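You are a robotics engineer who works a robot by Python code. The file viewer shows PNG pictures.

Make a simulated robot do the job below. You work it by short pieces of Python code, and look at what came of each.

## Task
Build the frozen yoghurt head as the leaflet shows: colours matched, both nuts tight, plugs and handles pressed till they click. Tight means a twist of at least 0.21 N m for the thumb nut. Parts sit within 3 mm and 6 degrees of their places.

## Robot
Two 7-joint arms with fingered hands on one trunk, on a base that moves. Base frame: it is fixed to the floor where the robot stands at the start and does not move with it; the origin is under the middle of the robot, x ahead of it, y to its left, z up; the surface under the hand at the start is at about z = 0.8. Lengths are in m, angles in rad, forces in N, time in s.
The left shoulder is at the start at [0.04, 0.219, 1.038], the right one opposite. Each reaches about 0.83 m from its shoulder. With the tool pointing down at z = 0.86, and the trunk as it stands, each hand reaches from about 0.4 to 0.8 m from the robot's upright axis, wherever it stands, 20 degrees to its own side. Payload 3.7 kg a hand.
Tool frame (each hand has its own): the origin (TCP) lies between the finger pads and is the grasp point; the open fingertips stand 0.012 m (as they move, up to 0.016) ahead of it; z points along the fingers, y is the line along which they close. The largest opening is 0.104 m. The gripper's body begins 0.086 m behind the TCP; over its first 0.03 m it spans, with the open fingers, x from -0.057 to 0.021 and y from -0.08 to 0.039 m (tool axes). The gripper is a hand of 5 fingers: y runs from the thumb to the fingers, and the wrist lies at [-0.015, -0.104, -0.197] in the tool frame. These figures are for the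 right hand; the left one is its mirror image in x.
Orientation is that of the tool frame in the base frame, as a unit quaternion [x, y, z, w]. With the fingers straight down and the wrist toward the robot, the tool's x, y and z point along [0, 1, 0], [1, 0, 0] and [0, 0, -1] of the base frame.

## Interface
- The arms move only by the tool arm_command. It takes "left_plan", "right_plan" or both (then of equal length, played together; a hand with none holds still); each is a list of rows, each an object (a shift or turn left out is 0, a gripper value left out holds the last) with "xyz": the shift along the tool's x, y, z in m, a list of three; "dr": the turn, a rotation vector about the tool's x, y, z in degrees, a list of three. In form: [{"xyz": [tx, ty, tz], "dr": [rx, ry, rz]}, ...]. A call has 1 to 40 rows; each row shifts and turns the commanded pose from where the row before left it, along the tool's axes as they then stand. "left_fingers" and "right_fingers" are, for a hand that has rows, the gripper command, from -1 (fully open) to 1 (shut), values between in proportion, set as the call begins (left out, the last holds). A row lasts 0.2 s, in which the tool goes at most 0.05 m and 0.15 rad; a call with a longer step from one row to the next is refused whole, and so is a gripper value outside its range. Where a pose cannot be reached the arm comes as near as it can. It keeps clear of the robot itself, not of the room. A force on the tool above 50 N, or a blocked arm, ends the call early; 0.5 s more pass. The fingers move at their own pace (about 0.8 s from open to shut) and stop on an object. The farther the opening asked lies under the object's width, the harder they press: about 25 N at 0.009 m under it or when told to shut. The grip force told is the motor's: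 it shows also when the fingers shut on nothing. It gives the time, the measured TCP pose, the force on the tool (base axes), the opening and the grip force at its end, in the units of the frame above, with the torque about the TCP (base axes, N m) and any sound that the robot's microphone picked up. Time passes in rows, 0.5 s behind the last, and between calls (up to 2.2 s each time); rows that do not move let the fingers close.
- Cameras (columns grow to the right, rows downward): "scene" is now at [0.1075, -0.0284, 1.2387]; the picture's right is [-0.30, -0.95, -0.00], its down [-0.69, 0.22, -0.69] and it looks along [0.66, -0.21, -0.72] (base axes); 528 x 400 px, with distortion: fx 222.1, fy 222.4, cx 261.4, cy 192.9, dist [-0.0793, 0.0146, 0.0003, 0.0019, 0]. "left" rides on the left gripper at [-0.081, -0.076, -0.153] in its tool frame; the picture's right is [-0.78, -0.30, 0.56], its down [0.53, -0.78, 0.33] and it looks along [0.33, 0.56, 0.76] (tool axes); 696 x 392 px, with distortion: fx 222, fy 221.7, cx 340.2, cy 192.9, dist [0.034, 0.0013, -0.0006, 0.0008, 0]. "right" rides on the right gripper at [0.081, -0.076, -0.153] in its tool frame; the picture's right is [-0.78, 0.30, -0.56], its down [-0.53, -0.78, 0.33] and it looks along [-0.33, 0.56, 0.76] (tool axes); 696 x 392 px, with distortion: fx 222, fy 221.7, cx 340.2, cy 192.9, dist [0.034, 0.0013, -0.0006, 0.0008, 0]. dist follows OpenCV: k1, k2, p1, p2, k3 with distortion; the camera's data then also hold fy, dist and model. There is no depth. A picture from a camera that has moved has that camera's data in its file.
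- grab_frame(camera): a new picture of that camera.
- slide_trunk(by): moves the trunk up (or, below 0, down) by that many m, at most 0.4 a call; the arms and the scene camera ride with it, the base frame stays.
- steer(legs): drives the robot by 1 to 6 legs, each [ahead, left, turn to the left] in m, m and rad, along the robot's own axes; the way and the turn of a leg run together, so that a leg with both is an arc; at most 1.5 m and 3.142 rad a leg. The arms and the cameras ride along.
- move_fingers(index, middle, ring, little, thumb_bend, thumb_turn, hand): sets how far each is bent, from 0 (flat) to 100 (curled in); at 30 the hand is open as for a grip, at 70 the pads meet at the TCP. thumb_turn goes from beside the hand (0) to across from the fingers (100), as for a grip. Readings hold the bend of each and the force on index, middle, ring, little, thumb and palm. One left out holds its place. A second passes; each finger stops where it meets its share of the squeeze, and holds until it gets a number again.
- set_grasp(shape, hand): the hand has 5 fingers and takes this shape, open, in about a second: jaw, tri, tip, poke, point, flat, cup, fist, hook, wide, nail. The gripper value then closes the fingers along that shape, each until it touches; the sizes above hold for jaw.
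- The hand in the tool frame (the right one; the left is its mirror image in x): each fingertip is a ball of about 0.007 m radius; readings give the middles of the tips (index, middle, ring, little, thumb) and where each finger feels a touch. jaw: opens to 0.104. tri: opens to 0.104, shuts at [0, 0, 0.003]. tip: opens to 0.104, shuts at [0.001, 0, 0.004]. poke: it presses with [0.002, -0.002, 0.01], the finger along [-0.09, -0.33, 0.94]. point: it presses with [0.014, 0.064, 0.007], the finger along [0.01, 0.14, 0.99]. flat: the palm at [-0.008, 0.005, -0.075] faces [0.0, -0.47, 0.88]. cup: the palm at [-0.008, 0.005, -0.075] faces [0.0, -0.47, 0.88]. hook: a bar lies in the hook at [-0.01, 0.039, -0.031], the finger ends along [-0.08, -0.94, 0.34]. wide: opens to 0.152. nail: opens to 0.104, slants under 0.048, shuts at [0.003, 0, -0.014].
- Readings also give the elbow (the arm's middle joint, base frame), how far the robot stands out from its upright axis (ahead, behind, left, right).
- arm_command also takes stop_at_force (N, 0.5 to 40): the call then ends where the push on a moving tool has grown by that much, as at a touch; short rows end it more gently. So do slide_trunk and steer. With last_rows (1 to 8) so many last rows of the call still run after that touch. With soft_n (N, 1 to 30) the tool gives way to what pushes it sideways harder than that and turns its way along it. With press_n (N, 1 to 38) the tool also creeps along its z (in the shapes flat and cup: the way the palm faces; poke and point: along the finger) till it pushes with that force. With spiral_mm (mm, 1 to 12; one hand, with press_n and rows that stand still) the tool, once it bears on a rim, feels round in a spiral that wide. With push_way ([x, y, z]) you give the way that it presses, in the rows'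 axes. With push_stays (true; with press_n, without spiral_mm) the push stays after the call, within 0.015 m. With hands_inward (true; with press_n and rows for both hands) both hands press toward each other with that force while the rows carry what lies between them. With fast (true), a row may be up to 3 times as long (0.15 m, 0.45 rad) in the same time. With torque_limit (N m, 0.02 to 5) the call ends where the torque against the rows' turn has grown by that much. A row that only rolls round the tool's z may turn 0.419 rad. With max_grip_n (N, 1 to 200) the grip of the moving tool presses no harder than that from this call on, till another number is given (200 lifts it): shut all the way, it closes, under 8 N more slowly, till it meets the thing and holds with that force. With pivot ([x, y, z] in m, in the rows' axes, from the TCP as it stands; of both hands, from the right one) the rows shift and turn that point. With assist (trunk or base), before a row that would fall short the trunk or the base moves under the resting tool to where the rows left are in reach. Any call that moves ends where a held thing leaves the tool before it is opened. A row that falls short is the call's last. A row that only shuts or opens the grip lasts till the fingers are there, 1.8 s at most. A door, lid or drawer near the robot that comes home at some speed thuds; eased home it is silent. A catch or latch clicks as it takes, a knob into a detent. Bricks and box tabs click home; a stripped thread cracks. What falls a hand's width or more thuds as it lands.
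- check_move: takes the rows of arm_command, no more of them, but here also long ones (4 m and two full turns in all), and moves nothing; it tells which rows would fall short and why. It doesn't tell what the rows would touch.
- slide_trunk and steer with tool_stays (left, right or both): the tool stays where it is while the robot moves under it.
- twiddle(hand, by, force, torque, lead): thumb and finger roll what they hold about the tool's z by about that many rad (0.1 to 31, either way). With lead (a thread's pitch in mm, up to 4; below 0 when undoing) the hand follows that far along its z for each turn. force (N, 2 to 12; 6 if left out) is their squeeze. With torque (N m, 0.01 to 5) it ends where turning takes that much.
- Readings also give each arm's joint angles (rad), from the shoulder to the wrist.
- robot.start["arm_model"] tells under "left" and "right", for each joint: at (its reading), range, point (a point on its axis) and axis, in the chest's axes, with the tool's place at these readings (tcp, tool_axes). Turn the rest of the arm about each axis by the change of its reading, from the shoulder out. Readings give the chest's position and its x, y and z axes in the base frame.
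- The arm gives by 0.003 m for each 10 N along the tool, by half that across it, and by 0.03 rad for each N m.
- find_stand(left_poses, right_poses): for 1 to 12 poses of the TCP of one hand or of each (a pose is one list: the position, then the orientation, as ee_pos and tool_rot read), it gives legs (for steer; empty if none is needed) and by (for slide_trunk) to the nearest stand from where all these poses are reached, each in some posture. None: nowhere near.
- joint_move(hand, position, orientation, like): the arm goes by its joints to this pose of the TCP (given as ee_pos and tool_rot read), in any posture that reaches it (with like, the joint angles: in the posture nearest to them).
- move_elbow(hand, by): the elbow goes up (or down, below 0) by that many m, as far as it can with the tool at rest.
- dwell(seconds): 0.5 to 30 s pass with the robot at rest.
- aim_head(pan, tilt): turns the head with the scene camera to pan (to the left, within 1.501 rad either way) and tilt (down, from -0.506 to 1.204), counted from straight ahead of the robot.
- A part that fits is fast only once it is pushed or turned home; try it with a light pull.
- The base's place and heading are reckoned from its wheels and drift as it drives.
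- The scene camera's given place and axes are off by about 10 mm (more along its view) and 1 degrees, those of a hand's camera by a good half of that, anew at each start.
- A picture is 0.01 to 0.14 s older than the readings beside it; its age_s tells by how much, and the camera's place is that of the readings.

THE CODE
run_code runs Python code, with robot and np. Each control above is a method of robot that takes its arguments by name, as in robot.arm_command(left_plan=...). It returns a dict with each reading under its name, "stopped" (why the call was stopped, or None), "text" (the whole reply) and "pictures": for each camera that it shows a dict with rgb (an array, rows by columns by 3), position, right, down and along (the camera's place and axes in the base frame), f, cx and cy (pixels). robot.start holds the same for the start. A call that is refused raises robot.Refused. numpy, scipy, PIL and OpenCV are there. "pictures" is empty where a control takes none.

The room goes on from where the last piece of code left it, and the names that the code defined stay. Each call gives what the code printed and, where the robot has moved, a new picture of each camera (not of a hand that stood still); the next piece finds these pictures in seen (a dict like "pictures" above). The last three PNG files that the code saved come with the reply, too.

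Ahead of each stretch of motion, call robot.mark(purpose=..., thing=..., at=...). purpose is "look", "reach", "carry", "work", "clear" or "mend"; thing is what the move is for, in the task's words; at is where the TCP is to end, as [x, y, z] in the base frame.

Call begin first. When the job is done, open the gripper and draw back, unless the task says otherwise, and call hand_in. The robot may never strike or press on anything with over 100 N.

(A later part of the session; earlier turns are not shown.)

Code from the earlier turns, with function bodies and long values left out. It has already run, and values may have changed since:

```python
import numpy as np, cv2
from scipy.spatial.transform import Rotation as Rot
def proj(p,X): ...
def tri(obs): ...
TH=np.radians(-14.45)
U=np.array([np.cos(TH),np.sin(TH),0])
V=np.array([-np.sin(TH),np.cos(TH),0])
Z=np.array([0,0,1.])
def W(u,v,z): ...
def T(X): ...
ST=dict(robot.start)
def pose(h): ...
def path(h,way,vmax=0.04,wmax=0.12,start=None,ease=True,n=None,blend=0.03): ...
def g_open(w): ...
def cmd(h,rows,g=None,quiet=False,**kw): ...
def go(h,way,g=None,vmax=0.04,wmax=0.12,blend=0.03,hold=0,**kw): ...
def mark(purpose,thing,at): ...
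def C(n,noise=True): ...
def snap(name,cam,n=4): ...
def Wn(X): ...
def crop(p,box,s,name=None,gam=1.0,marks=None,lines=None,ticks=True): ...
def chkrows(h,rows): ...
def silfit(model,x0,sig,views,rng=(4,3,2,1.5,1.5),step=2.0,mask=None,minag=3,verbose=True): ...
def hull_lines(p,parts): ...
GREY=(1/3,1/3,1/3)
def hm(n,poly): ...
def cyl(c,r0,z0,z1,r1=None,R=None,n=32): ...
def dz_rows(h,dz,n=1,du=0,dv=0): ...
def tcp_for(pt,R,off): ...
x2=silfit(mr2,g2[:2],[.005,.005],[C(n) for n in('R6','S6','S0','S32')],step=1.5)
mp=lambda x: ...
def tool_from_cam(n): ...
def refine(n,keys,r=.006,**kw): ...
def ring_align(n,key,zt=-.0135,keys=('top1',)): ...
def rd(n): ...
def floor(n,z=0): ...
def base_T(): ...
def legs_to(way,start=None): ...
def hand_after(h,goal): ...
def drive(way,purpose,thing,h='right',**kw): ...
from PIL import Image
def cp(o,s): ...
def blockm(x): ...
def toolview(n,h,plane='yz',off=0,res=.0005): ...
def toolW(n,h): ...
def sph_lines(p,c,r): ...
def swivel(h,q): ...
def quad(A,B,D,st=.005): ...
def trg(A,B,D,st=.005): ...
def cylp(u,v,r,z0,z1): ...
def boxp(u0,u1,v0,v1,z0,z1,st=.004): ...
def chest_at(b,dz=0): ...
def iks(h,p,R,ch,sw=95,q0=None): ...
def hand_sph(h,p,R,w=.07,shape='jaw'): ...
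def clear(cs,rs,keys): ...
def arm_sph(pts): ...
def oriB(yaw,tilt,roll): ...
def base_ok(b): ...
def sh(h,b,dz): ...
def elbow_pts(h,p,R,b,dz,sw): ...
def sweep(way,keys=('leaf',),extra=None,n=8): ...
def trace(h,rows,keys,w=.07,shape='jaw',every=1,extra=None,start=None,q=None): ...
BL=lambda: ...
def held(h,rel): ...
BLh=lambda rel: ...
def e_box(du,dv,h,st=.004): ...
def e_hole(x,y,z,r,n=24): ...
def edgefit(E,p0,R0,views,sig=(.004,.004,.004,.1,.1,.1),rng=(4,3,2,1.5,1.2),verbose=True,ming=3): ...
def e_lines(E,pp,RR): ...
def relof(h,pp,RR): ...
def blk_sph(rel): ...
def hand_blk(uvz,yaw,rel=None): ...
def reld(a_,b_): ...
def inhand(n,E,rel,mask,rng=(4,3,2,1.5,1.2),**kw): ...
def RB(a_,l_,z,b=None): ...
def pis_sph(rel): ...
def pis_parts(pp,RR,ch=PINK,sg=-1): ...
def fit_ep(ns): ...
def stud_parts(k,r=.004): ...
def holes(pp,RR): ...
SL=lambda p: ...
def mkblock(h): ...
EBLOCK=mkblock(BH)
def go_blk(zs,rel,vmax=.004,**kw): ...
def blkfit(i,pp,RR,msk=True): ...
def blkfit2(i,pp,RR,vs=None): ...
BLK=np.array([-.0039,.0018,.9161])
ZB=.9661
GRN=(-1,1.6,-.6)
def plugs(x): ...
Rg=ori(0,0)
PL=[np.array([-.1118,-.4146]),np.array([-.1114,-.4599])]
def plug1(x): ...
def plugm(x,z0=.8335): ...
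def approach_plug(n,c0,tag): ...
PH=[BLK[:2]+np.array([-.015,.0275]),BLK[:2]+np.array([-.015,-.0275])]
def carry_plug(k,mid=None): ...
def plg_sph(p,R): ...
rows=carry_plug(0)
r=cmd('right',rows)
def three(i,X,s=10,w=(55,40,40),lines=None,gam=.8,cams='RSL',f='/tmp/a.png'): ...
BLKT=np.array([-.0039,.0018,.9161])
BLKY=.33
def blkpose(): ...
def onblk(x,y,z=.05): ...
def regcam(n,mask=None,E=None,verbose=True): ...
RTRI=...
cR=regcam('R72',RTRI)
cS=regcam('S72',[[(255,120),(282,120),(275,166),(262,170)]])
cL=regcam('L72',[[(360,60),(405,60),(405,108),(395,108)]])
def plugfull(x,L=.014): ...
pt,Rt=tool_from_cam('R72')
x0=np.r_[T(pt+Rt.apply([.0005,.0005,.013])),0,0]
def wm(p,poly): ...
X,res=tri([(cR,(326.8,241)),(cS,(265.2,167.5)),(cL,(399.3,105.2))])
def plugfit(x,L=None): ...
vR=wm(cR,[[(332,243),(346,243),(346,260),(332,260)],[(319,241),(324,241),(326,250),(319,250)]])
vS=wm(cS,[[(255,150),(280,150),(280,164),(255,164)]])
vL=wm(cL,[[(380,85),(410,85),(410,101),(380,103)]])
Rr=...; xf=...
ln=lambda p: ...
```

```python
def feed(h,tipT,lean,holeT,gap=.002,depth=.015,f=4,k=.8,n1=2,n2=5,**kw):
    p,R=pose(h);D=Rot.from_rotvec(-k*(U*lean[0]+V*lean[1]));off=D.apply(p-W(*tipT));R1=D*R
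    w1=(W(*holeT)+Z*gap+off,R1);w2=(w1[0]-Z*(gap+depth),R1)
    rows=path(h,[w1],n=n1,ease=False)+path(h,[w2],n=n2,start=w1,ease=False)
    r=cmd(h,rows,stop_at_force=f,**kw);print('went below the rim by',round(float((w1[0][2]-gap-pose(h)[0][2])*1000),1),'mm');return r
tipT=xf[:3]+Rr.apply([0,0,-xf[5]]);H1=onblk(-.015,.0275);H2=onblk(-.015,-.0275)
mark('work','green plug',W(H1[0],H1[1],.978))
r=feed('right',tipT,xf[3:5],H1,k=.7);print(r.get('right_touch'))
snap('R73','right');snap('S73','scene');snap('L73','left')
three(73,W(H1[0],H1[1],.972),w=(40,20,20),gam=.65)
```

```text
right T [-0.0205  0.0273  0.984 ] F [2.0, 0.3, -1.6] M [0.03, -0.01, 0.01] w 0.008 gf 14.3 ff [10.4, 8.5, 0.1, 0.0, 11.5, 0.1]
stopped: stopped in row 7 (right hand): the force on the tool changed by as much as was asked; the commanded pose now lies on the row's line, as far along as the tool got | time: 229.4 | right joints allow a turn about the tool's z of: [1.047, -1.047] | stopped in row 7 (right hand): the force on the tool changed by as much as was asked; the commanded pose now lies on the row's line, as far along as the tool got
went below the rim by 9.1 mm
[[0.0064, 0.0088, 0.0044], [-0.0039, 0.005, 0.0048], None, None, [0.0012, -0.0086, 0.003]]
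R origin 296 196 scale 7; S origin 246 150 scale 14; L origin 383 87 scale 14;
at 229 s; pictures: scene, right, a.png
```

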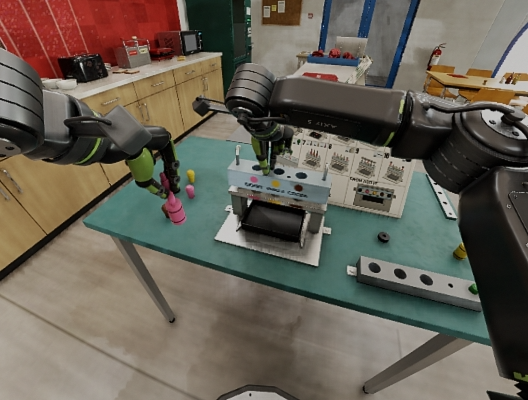

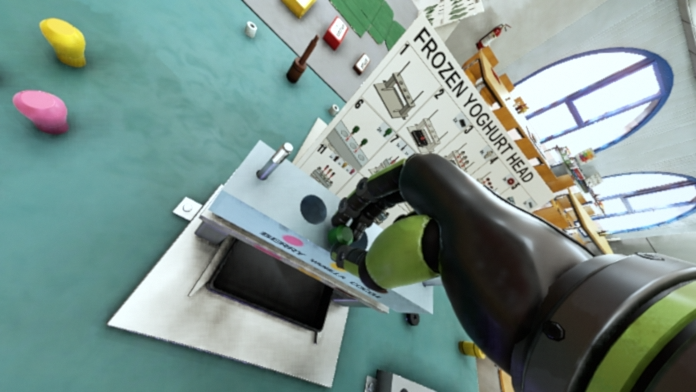

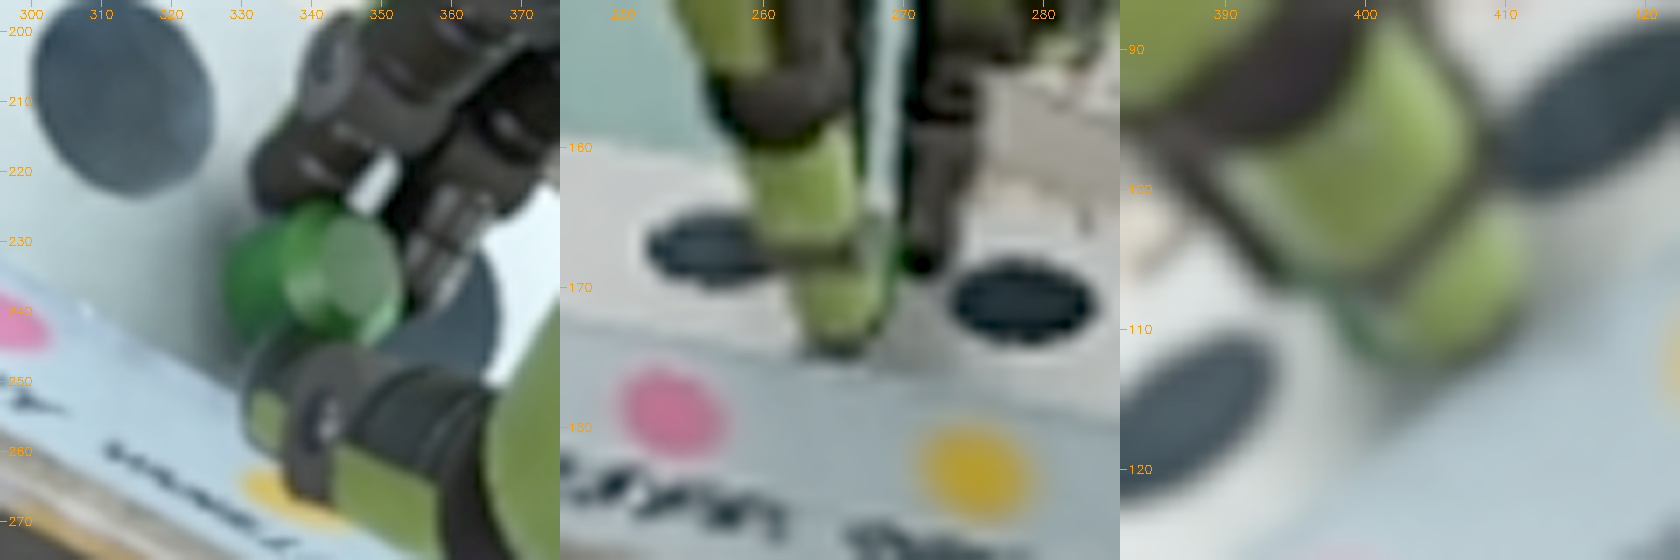

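```python
r=cmd('right',dz_rows('right',-.010,5,du=.0003),stop_at_force=20,max_grip_n=22);print(r.get('right_touch'),ST['right_fingertips']);print([k for k in r if k not in ST or 'sound' in k or 'hear' in k])
snap('R74','right');snap('S74','scene');snap('L74','left')
three(74,W(H1[0],H1[1],.972),w=(40,20,20),gam=.65)
```

```text
right T [-0.0208  0.0286  0.9797] F [0.9, 0.7, 7.3] M [0.03, -0.01, 0.03] w 0.0081 gf 22.3 ff [16.9, 10.1, 0.1, 0.0, 20.7, 0.1]
stopped: None | time: 230.9 | right joints allow a turn about the tool's z of: [1.222, -1.047]
[[0.0059, 0.008, 0.0035], [-0.0064, 0.0038, 0.0046], None, None, [0.0006, -0.008, 0.0033]] [[0.0081, 0.0117, 0.0038], [-0.0103, 0.0059, 0.0025], [-0.0253, -0.0043, -0.0641], [-0.0366, -0.0063, -0.0705], [0.001, -0.013, 0.0015]]
[]
R origin 299 196 scale 7; S origin 246 150 scale 14; L origin 383 87 scale 14;
at 231 s; pictures: scene, right, a.png
```

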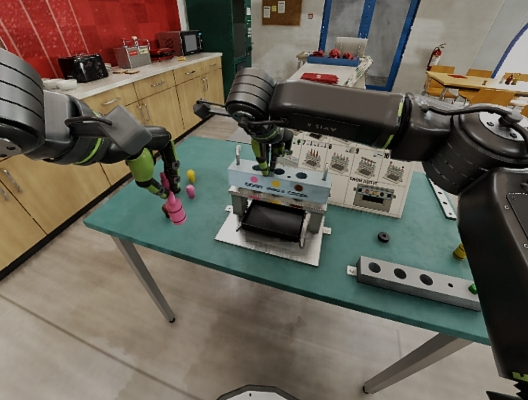

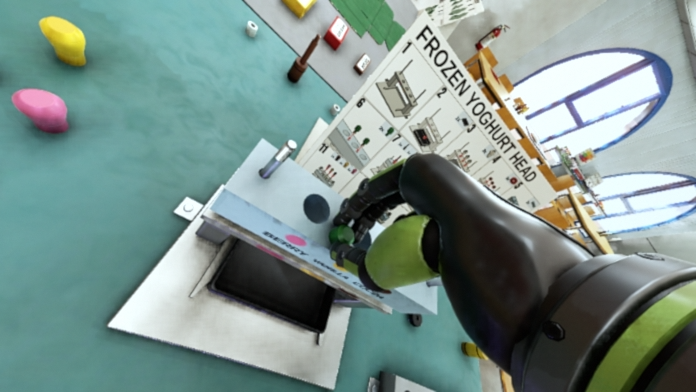

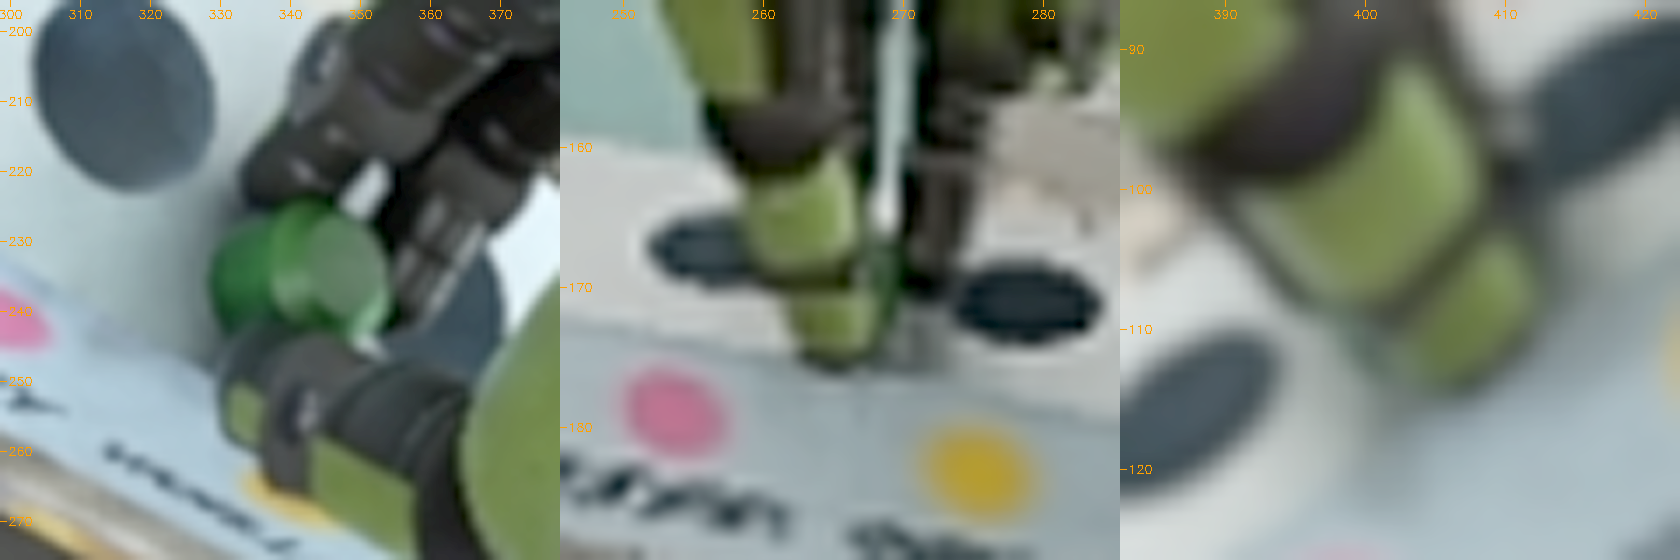

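```python
r=cmd('right',dz_rows('right',-.009,4),stop_at_force=16);print(r.get('right_touch'),ST['right_fingertips']);print(r['text'][-900:])
snap('R75','right');snap('S75','scene');snap('L75','left')
three(75,W(H1[0],H1[1],.972),w=(40,20,20),gam=.65)
```

```text
right T [-0.0213  0.0259  0.9777] F [-1.7, -3.0, 20.1] M [0.11, -0.28, -0.1] w 0.0023 gf 21.9 ff [34.5, 0.1, 0.1, 0.1, 19.6, 0.0]
stopped: None | time: 232.2 | right joints allow a turn about the tool's z of: [1.222, -1.047] | heard: snap
[[0.0112, 0.0087, 0.0087], None, None, None, [-0.0001, -0.0055, 0.0023]] [[0.0109, 0.0086, 0.0041], [-0.0103, -0.003, -0.0002], [-0.0253, -0.0043, -0.0641], [-0.0366, -0.0063, -0.0705], [0.0001, -0.0074, 0.0016]]
-0.1]
right_grip_width: 0.0023
right_gripper_force: 21.9
right_shape: tri
right_bend: [68.0, 74.0, 100.0, 100.0, 67.0, 100.0]
right_finger forces: [34.5, 0.1, 0.1, 0.1, 19.6, 0.0]
right_fingertips: [[0.0109, 0.0086, 0.0041], [-0.0103, -0.003, -0.0002], [-0.0253, -0.0043, -0.0641], [-0.0366, -0.0063, -0.0705], [0.0001, -0.0074, 0.0016]]
right_touch: [[0.0112, 0.0087, 0.0087], -, -, -, [-0.0001, -0.0055, 0.0023]]
right_joint angles: [1.92, 0.152, -1.613, 1.466, -1.943, 1.644, -1.623]
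right_elbow: [0.238, -0.2787, 1.1459]
right joints allow a turn about the tool's z of: [1.222, -1.047]
trunk travel left (down, up): [-0.278, 0.194]
robot x, y, heading: [-0.0955, -0.0269, -0.014]
stands out: [0.583, 0.409, 0.55, 0.306]
chest position: [-0.0965, -0.0265, 1.0405]
chest axes: [[0.9999, -0.0158, 0.0011], [0.0158, 0.9999, -0.0007], [-0.0011, 0.0007, 1.0]]
head pan, tilt: [0.049, 0.681]
heard: snap
R origin 300 193 scale 7; S origin 245 150 scale 14; L origin 381 87 scale 14;
at 232 s; pictures: scene, right, a.png
```

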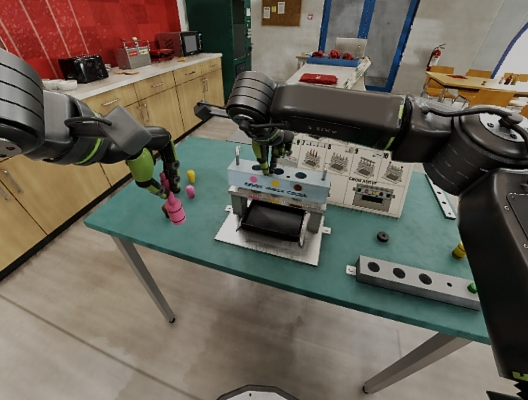

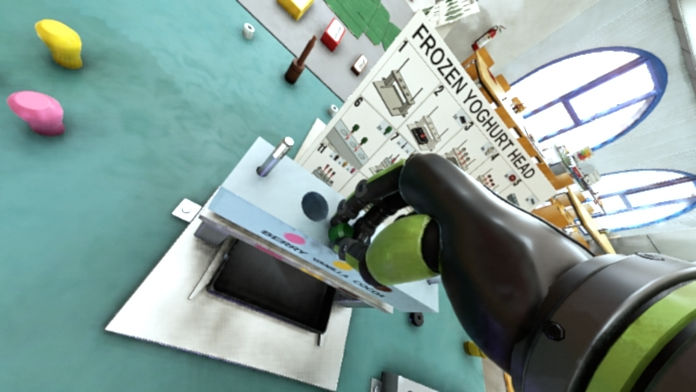

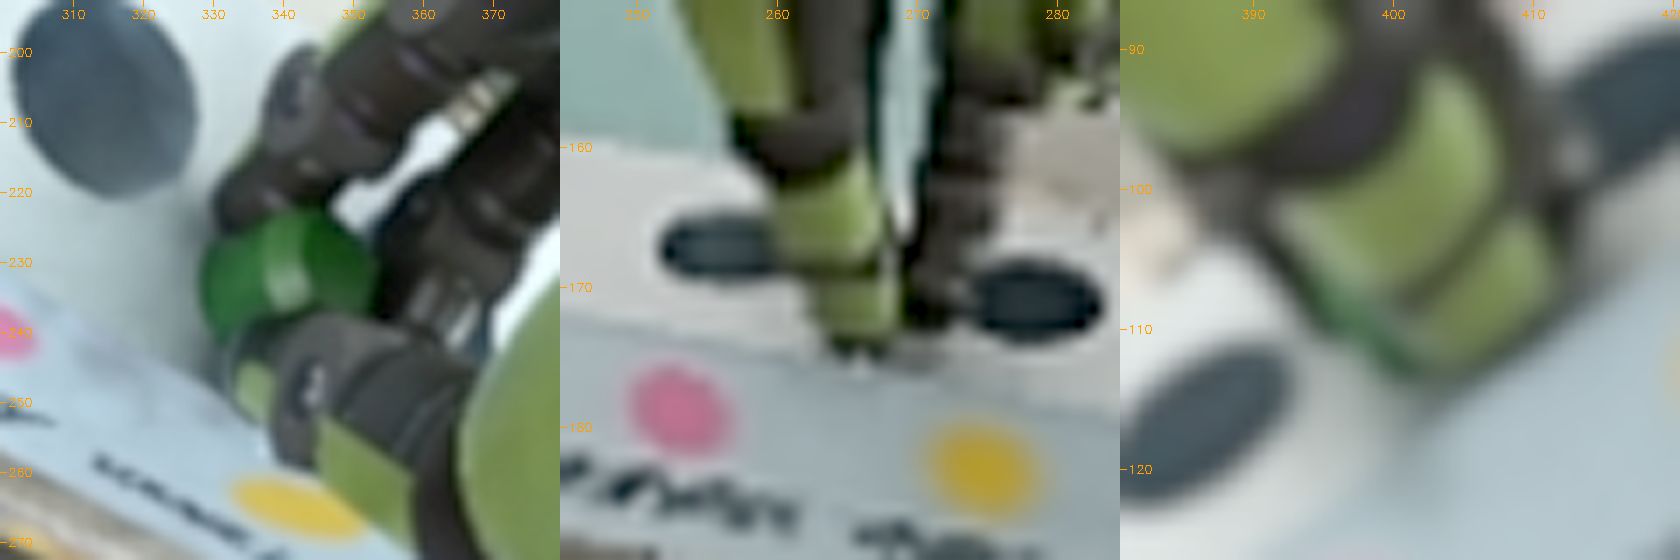

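```python
p,R=pose('right')
mark('clear','green plug',p+Z*.05)
r=cmd('right',dz_rows('right',.012,1)+[{}],g=g_open(.034))
snap('R76','right')
p,R=pose('right')
way=[(p+Z*.06,R),(W(-.075,-.10,1.045),Rg),(W(-.105,-.33,.99),Rg),(W(PL[1][0],PL[1][1],.90),Rg),(W(PL[1][0],PL[1][1],.875),Rg)]
rows=path('right',way,blend=.04);trace('right',rows,['studs','block','yel'],w=.034,shape='tri',every=3)
print(chkrows('right',rows).split('\n')[0])
three(76,W(H1[0],H1[1],.972),w=(40,),gam=.65,cams='R')
```

```text
right T [-0.0212  0.0283  0.9772] F [-1.1, -1.0, 0.7] M [0.01, 0.04, -0.01] w 0.0356 gf 0.1 ff [0.3, 0.0, 0.0, 0.1, 0.0, 0.1]
stopped: None | time: 233.2 | right joints allow a turn about the tool's z of: [1.047, -1.047]
0 [-0.021  0.028  0.997] [ 1.95  0.14 -1.59  1.42 -1.9   1.66 -1.67] e 0.000 {'studs': (0.06, 16), 'block': (0.017, 15), 'yel': (0.307, 34)}
3 [-0.05  -0.042  1.041] [ 2.07  0.36 -1.56  1.66 -1.76  1.71 -1.65] e 0.000 {'studs': (0.054, 18), 'block': (0.062, 15), 'yel': (0.298, 34)}
6 [-0.082 -0.151  1.033] [ 2.22  0.73 -1.67  2.02 -1.63  1.63 -1.64] e 0.000 {'studs': (0.052, 16), 'block': (0.061, 15), 'yel': (0.295, 34)}
9 [-0.096 -0.263  1.006] [ 2.64  1.06 -2.16  2.25 -1.59  1.43 -1.81] e 0.000 {'studs': (0.144, 16), 'block': (0.134, 15), 'yel': (0.219, 22)}
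12 [-0.107 -0.369  0.963] [ 2.97  1.55 -2.47  2.34 -1.76  1.57 -2.14] e 0.000 {'studs': (0.245, 17), 'block': (0.23, 16), 'yel': (0.133, 19)}
15 [-0.111 -0.459  0.891] [ 0.92  2.02 -0.92  2.3  -1.79  0.92 -2.35] e 0.000 {'studs': (0.298, 10), 'block': (0.282, 10), 'yel': (0.063, 20)}
16 [-0.111 -0.46   0.875] [ 0.95  2.   -1.01  2.31 -1.85  0.9  -2.33] e 0.000 {'studs': (0.297, 10), 'block': (0.279, 10), 'yel': (0.058, 20)}
every row is in reach
R origin 302 195 scale 7;
at 233 s; pictures: scene, right, a.png
```

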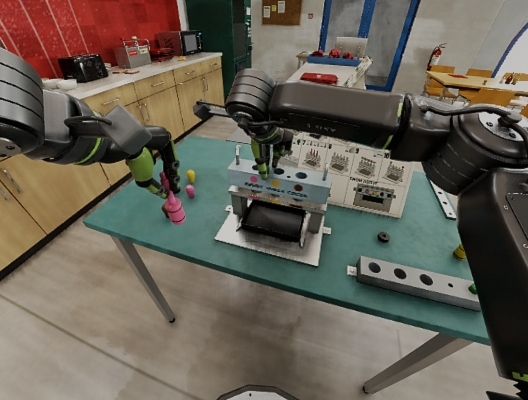

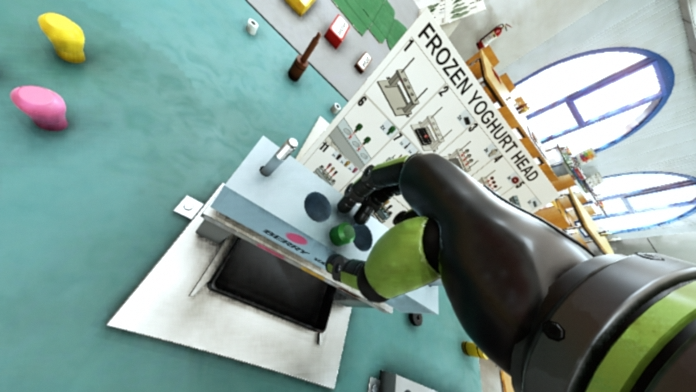

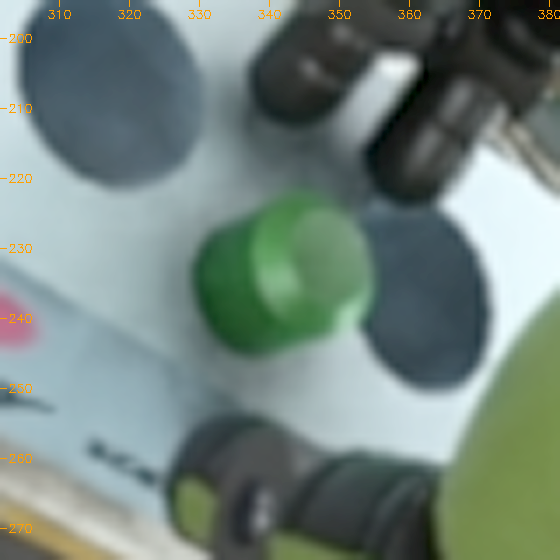

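```python
cR=regcam('R76',RTRI)
def head(c_): return [(np.r_[cyl(c_,.0089,0,.012),cyl(c_,.0089,.012,.0145,r1=.0064)],GRN,-1)]
z1=silfit(lambda x:head((x[0],x[1],x[2])),[H1[0],H1[1],ZB],[.00005,.00005,.003],[cR],step=1.)
mark('reach','green plug',W(PL[1][0],PL[1][1],.8465))
r=cmd('right',rows)
snap('R77','right');snap('S77','scene');snap('L77','left')
cS=regcam('S77');cL=regcam('L77')
z1=silfit(lambda x:head((x[0],x[1],x[2])),[H1[0],H1[1],ZB],[.0003,.0003,.003],[cR,cS,cL],step=1.)
plugm=lambda x,z0=.8335:head((x[0],x[1],z0))
x2=silfit(plugm,PL[1],[.004,.004],[C('R77')],rng=(4,3,2,1.5))
three(77,W(H1[0],H1[1],.972),w=(20,20),gam=.65,cams='SL',lines=lambda p:hull_lines(p,head(H1)),f='/tmp/b.png')
three(77,W(*PL[1],.84),w=(40,),gam=.65,cams='R',lines=lambda p:hull_lines(p,plugm(x2)))
```

```text
R76 shift [ 0.8 -1.5 -0.1] rot [0.03 0.03 0.14]
Traceback (most recent call last):
  File "code137", line 4, in <module>
    z1=silfit(lambda x:head((x[0],x[1],x[2])),[H1[0],H1[1],ZB],[.00005,.00005,.003],[cR],step=1.)
  File "code32", line 32, in silfit
    s=least_squares(f,x,x_scale=sig);x=s.x
  File "code32", line 30, in f
    r=np.concatenate(r);r=np.sign(r)*np.sqrt(np.log1p(r*r))
ValueError: need at least one array to concatenate
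at 233 s; pictures: none, as the robot has not moved
```

```python
cR.pop('mask')
z1=silfit(lambda x:head((x[0],x[1],x[2])),[H1[0],H1[1],ZB],[.00005,.00005,.003],[cR],step=1.)
mark('reach','green plug',W(PL[1][0],PL[1][1],.8465))
r=cmd('right',rows)
snap('R77','right');snap('S77','scene');snap('L77','left')
cS=regcam('S77');cL=regcam('L77')
z1=silfit(lambda x:head((x[0],x[1],x[2])),[H1[0],H1[1],ZB],[.0003,.0003,.003],[cR,cS,cL],step=1.)
plugm=lambda x,z0=.8335:head((x[0],x[1],z0))
x2=silfit(plugm,PL[1],[.004,.004],[C('R77')],rng=(4,3,2,1.5))
three(77,W(H1[0],H1[1],.972),w=(20,20),gam=.65,cams='SL',lines=lambda p:hull_lines(p,head(H1)),f='/tmp/b.png')
three(77,W(*PL[1],.84),w=(40,),gam=.65,cams='R',lines=lambda p:hull_lines(p,plugm(x2)))
```

```text
fit [-0.019   0.0293  0.9686] 
  sd [0.     0.     0.0001] pts 76 inl 54
right T [-0.1109 -0.4604  0.8761] F [-0.4, -0.4, 0.2] M [-0.01, -0.02, 0.03] w 0.0352 gf 0.1 ff [0.0, 0.0, 0.0, 0.1, 0.0, 0.0]
stopped: None | time: 237.7 | right joints allow a turn about the tool's z of: [5.585, -0.349]
S77 shift [ 0.4 -0.8  0.2] rot [-0.02  0.06  0.03]
L77 shift [ 1.5 -0.9 -0.4] rot [-0.06  0.06  0.07]
fit [-0.0186  0.0294  0.9684] 
  sd [0.0001 0.0001 0.0002] pts 147 inl 99
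fit [-0.1114 -0.4586] 
  sd [0.0001 0.0001] pts 33 inl 31
S origin 245 149 scale 14; L origin 381 87 scale 14; 
R origin 284 204 scale 7;
at 238 s; pictures: scene, right, b.png, a.png
```

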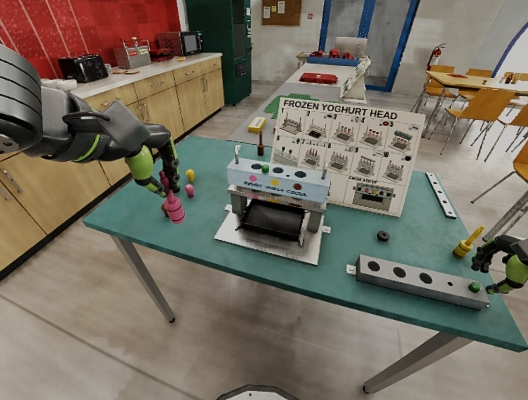

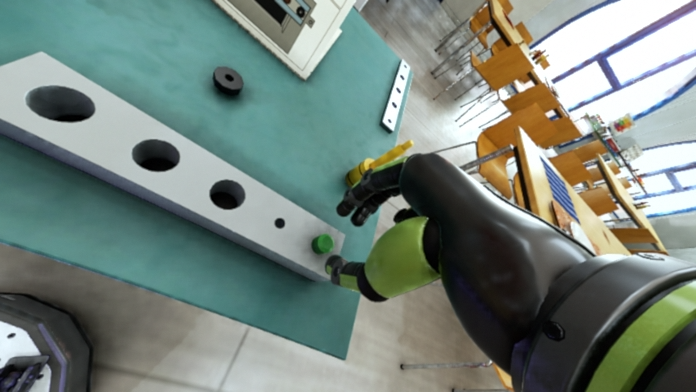

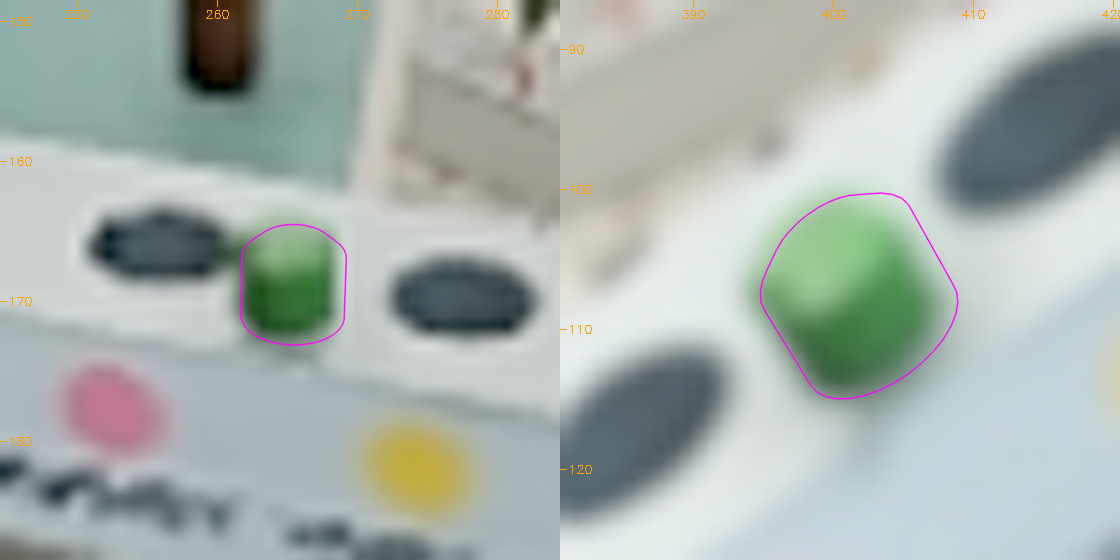

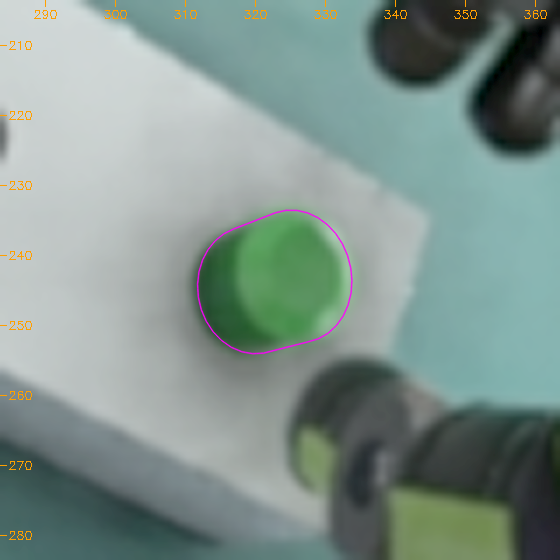

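```python
pt,Rt=tool_from_cam('R77');p,R=pose('right')
tgt=tcp_for((x2[0],x2[1],.8335),Rg,[0,.0002,.0133])+(p-pt)*[1,1,0];print(T(tgt))
r=go('right',[(tgt+Z*.015,Rg),(tgt,Rg)],vmax=.009,blend=.005,stop_at_force=2.5)
snap('R78','right');x2=silfit(plugm,x2,[.004,.004],[C('R78')],rng=(3,2,1.5));pt,Rt=tool_from_cam('R78')
o_=Rt.inv().apply(W(x2[0],x2[1],.8335)-pt);print('plug bottom in tool',np.round(o_,4))
if np.abs(o_[:2]).max()<.0018 and o_[2]<.0142:
    r=cmd('right',[{}],g=1.0,max_grip_n=14);print(ST['right_fingertips'],r.get('right_touch'))
snap('R79','right');three(79,W(*x2,.84),w=(40,),gam=.65,cams='R',lines=lambda p:hull_lines(p,plugm(x2)))
```

```text
[-0.1122 -0.4593  0.8468]
right T [-0.1114 -0.4592  0.8475] F [1.3, -0.6, -0.4] M [0.02, 0.01, 0.01] w 0.0352 gf 0.0 ff [0.1, 0.1, 0.0, 0.1, 0.1, 0.1]
stopped: None | time: 239.5 | right joints allow a turn about the tool's z of: [5.585, -0.349]
fit [-0.1108 -0.4592] 
  sd [0.0001 0.0001] pts 38 inl 37
plug bottom in tool [-0.0007  0.0012  0.0143]
R origin 302 197 scale 7;
at 240 s; pictures: scene, right, a.png
```

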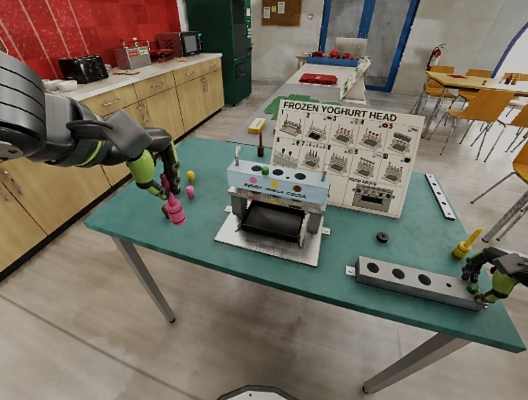

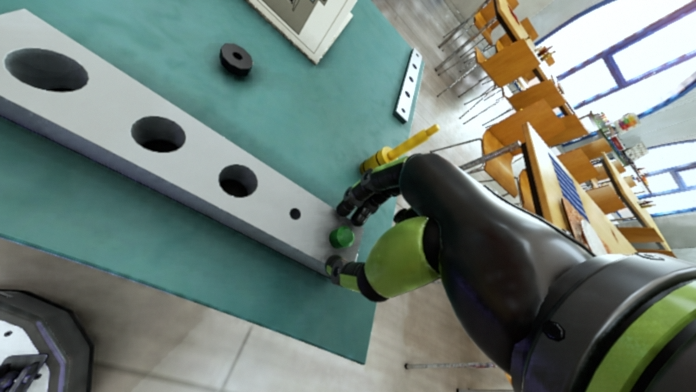

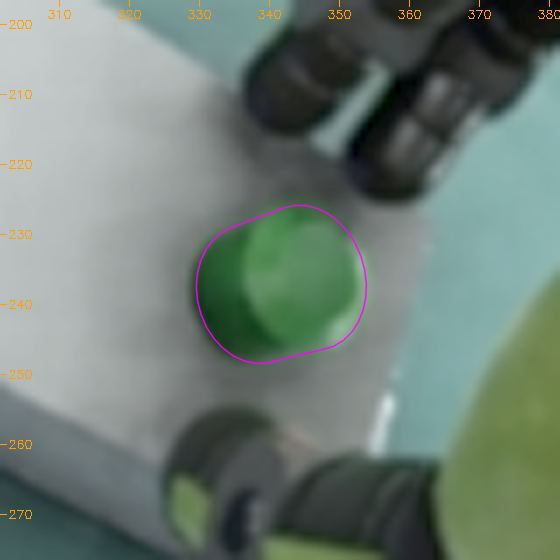

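```python
r=cmd('right',[{}],g=1.0,max_grip_n=14);print(ST['right_fingertips'],r.get('right_touch'))
snap('R79','right')
ff=ST['right_finger forces']
if r['right_gripper_force']>5 and ST['right_grip_width']>.005:
    p,R=pose('right')
    way=[(p+Z*.06,R),(W(-.10,-.30,1.0),Rg),(W(-.075,-.125,1.05),Rg),(W(H2[0],H2[1],1.04),Rg),(W(H2[0],H2[1],1.003),Rg)]
    rows=dz_rows('right',.02,2)+path('right',way,blend=.03,start=(p+Z*.02,R));trace('right',rows,['studs','block'],w=.016,shape='tri',every=2,extra=plg_sph)
three(79,W(*x2,.84),w=(40,),gam=.65,cams='R',lines=lambda p:hull_lines(p,plugm(x2)))
```

```text
right T [-0.1111 -0.459   0.8473] F [-0.4, -0.1, -0.2] M [0.02, 0.0, 0.0] w 0.0119 gf 10.3 ff [4.1, 3.1, 0.0, 0.0, 7.2, 0.0]
stopped: None | time: 241.0 | right joints allow a turn about the tool's z of: [5.585, -0.349]
[[0.0087, 0.0087, 0.0036], [-0.0091, 0.0105, 0.0034], [-0.025, -0.0067, -0.0584], [-0.0354, -0.0076, -0.0637], [-0.0004, -0.0164, 0.002]] [[0.0065, 0.0047, 0.0039], [-0.0063, 0.0059, 0.0041], None, None, [-0.0011, -0.0099, 0.0014]]
0 [-0.111 -0.459  0.857] [ 1.84  1.91 -1.73  2.31 -1.98  1.2  -2.43] e 0.000 {'studs': (0.295, 10), 'block': (0.274, 10)}
2 [-0.111 -0.459  0.887] [ 1.69  1.89 -1.49  2.3  -1.88  1.23 -2.43] e 0.000 {'studs': (0.297, 10), 'block': (0.28, 10)}
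4 [-0.107 -0.407  0.937] [ 1.25  1.74 -0.9   2.33 -1.78  1.38 -2.25] e 0.000 {'studs': (0.265, 10), 'block': (0.257, 10)}
6 [-0.103 -0.338  0.978] [ 2.48  1.41 -1.99  2.32 -1.73  1.56 -2.03] e 0.000 {'studs': (0.215, 17), 'block': (0.202, 16)}
8 [-0.095 -0.266  1.01 ] [ 2.01  1.13 -1.42  2.23 -1.72  1.74 -1.85] e 0.000 {'studs': (0.149, 16), 'block': (0.14, 15)}
10 [-0.084 -0.19   1.031] [ 1.89  0.83 -1.27  2.08 -1.77  1.88 -1.73] e 0.000 {'studs': (0.083, 16), 'block': (0.083, 15)}
12 [-0.068 -0.115  1.048] [ 1.86  0.56 -1.23  1.87 -1.86  1.94 -1.71] e 0.000 {'studs': (0.047, 15), 'block': (0.06, 35)}
14 [-0.03  -0.045  1.042] [ 1.82  0.34 -1.26  1.59 -1.99  1.89 -1.79] e 0.000 {'studs': (0.048, 18), 'block': (0.044, 35)}
16 [-0.019 -0.026  1.003] [ 1.75  0.3  -1.3   1.57 -2.06  1.83 -1.76] e 0.000 {'studs': (0.031, 22), 'block': (0.005, 35)}
R origin 302 197 scale 7;
at 241 s; pictures: scene, right, a.png
```

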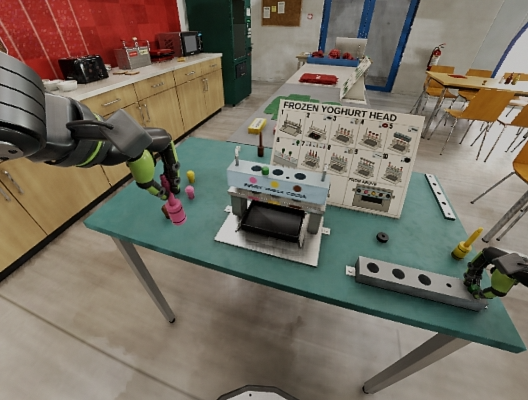

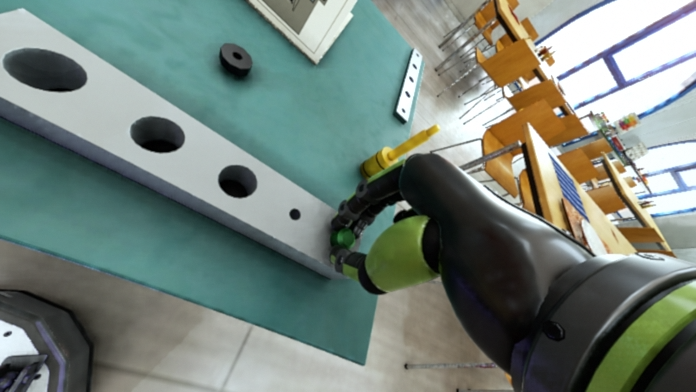

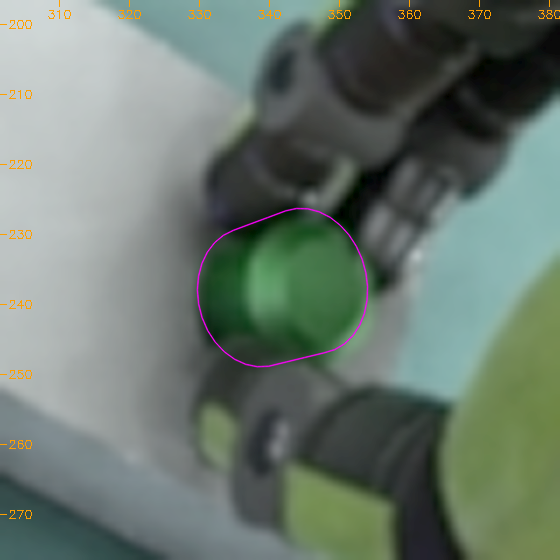

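```python
mark('carry','green plug',W(H2[0],H2[1],.979))
r=cmd('right',rows);print(ST['right_fingertips'],r.get('right_touch'))
snap('R80','right');snap('S80','scene');snap('L80','left')
cR=regcam('R80',RTRI);cR.pop('mask');cS=regcam('S80',[[(275,120),(305,120),(297,170),(282,174)]]);cL=regcam('L80',[[(395,30),(440,30),(440,84),(425,84)]])
pt,Rt=tool_from_cam('R80');x0=np.r_[T(pt+Rt.apply([0,.0,.013])),0,0]
def plugviews(x,L=.0153):
    ims=[]
    for p,w_,s_ in((cR,28,10),(cS,14,20),(cL,14,20)):
        uv=proj(p,W(x[0],x[1],x[2]-.004)).astype(int);ims.append(crop(p,(uv[0]-w_,uv[1]-w_,uv[0]+w_,uv[1]+w_),s_,None,gam=.6,lines=hull_lines(p,plugfull(x,L))));print(uv-w_,s_,end='; ')
    Image.fromarray(np.hstack(ims)).save('/tmp/a.png')
plugviews(x0);print(x0)
```

```text
right T [-0.0193 -0.027   1.0025] F [0.3, 0.5, 0.0] M [0.0, -0.01, -0.03] w 0.0092 gf 9.7 ff [5.2, 4.3, 0.2, 0.0, 8.1, 0.1]
stopped: None | time: 245.7 | right joints allow a turn about the tool's z of: [1.396, -1.047]
[[0.0084, 0.0085, 0.004], [-0.0097, 0.0094, 0.0044], [-0.0249, -0.0048, -0.0662], [-0.0357, -0.0064, -0.07], [-0.0007, -0.0154, 0.0027]] [[0.0055, 0.0052, 0.0042], [-0.0057, 0.0059, 0.0039], None, None, [-0.0014, -0.0104, 0.0014]]
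R80 shift [ 0.3 -1.1  0.1] rot [-0.03  0.    0.11]
S80 shift [ 0.4 -0.8  0.1] rot [-0.    0.02 -0.  ]
L80 shift [ 0.5 -2.   0.2] rot [-0.04  0.03  0.01]
[306 211] 10; [274 155] 20; [420  61] 20; [-0.0196 -0.0265  0.9889  0.      0.    ]
at 246 s; pictures: scene, right, a.png
```

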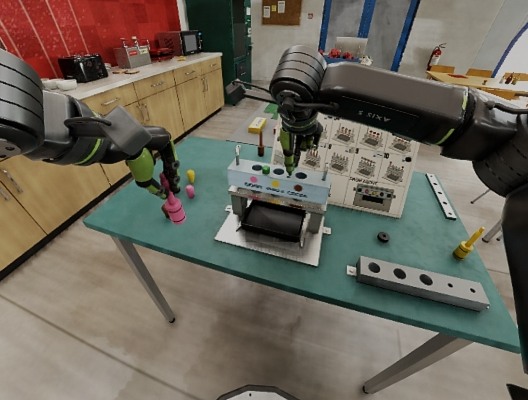

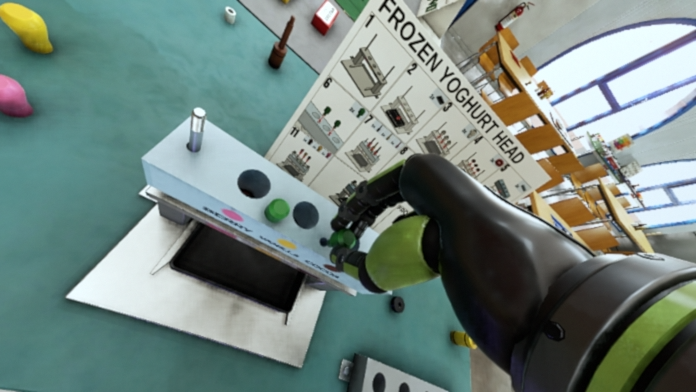

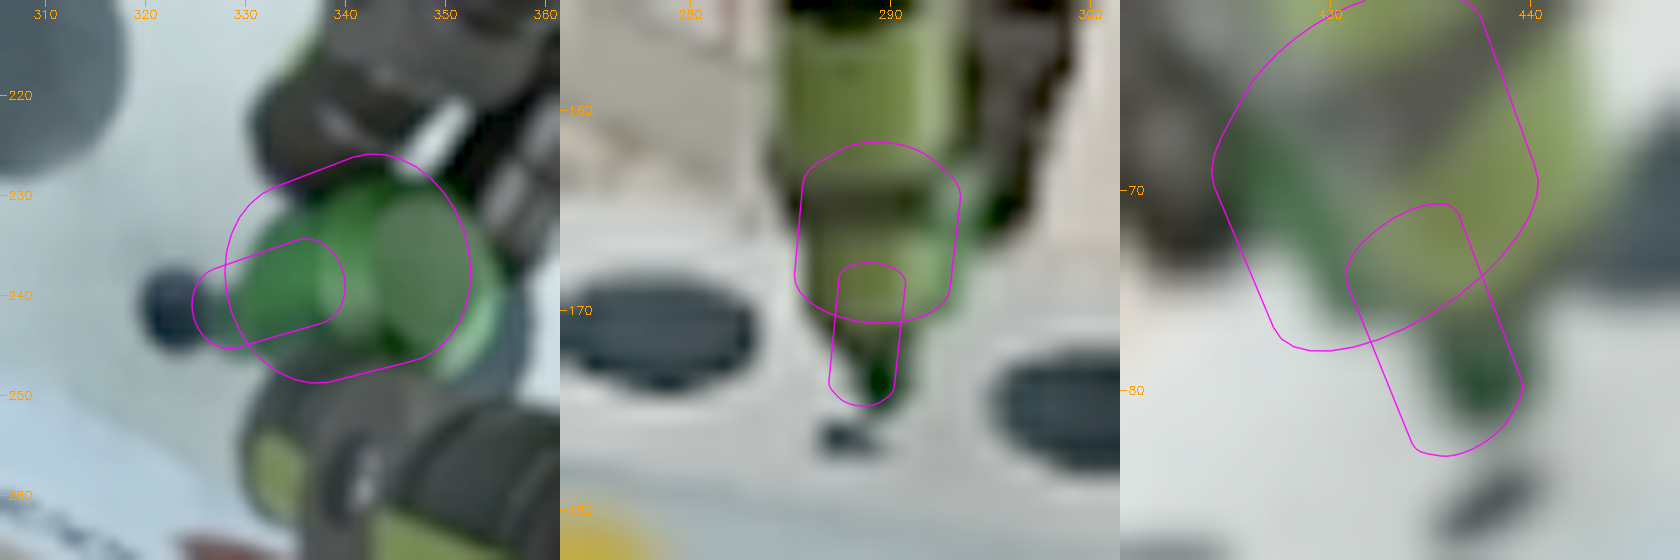

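```python
vR=wm(cR,[[(332,245),(346,245),(346,260),(332,260)],[(319,236),(326,236),(326,247),(319,247)]]);vS=wm(cS,[[(275,150),(305,150),(305,170.5),(289,171),(287,173),(275,173)],[(284,175),(288,175),(290,178),(284,178)]]);vL=wm(cL,[[(415,55),(450,55),(450,75),(415,76)]])
xf=silfit(lambda x:plugfit(x,.0153),[-.0195,-.028,.990,0,0],[.002,.002,.001,.1,.1],[vR,vS,vL],rng=(3,2,1.5,1.2),step=1.0)
Rr=Rot.from_rotvec([xf[3],xf[4],0]);tipT=xf[:3]+Rr.apply([0,0,-.0153]);print('tip',tipT,'lean',np.degrees(xf[3:5]),'hole',H2)
X,res=tri([(cR,(329.2,242.5)),(cS,(289.5,173.4)),(cL,(437.4,79.4))]);print('tip by hand',T(X),res)
plugviews(xf)
```

```text
fit [-0.0202 -0.0291  0.9897  0.0374  0.0004] 
  sd [0.0002 0.0002 0.0003 0.0123 0.012 ] pts 82 inl 77
tip [-0.0203 -0.0286  0.9744] lean [2.1449 0.0213] hole [-0.0187 -0.0258  0.9661]
tip by hand [-0.0202 -0.028   0.9762] [array([ 0.9, -0.2]), array([-0.3,  0. ]), array([0.2, 0.2])]
[308 213] 10; [276 156] 20; [422  59] 20;
at 246 s; pictures: a.png
```

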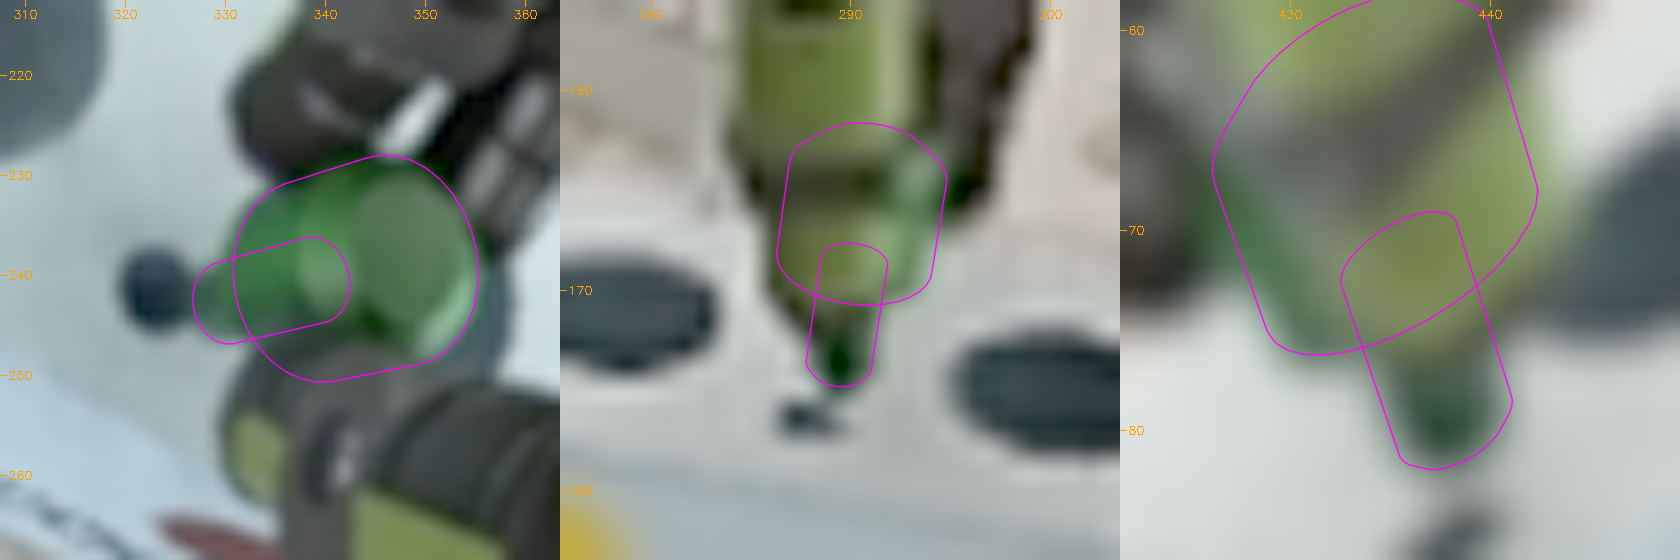

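```python
mark('work','green plug',W(H2[0],H2[1],.979))
r=feed('right',tipT+[0,.0002,0],xf[3:5],H2,k=.7,depth=.013,n1=2,n2=4);print(r.get('right_touch'))
snap('R81','right');snap('S81','scene');snap('L81','left')
three(81,W(H2[0],H2[1],.972),w=(40,20,20),gam=.65)
```

```text
right T [-0.0187 -0.0236  0.9841] F [0.2, 0.8, -1.3] M [-0.02, 0.03, 0.04] w 0.0093 gf 14.0 ff [8.3, 7.6, 0.0, 0.0, 11.7, 0.0]
stopped: stopped in row 6 (right hand): the force on the tool changed by as much as was asked; the commanded pose now lies on the row's line, as far along as the tool got | time: 247.6 | right joints allow a turn about the tool's z of: [1.396, -1.047] | stopped in row 6 (right hand): the force on the tool changed by as much as was asked; the commanded pose now lies on the row's line, as far along as the tool got
went below the rim by 10.0 mm
[[0.0064, 0.0052, 0.0041], [-0.0063, 0.0062, 0.0042], None, None, [0.0001, -0.0101, 0.002]]
R origin 299 200 scale 7; S origin 268 154 scale 14; L origin 417 61 scale 14;
at 248 s; pictures: scene, right, a.png
```

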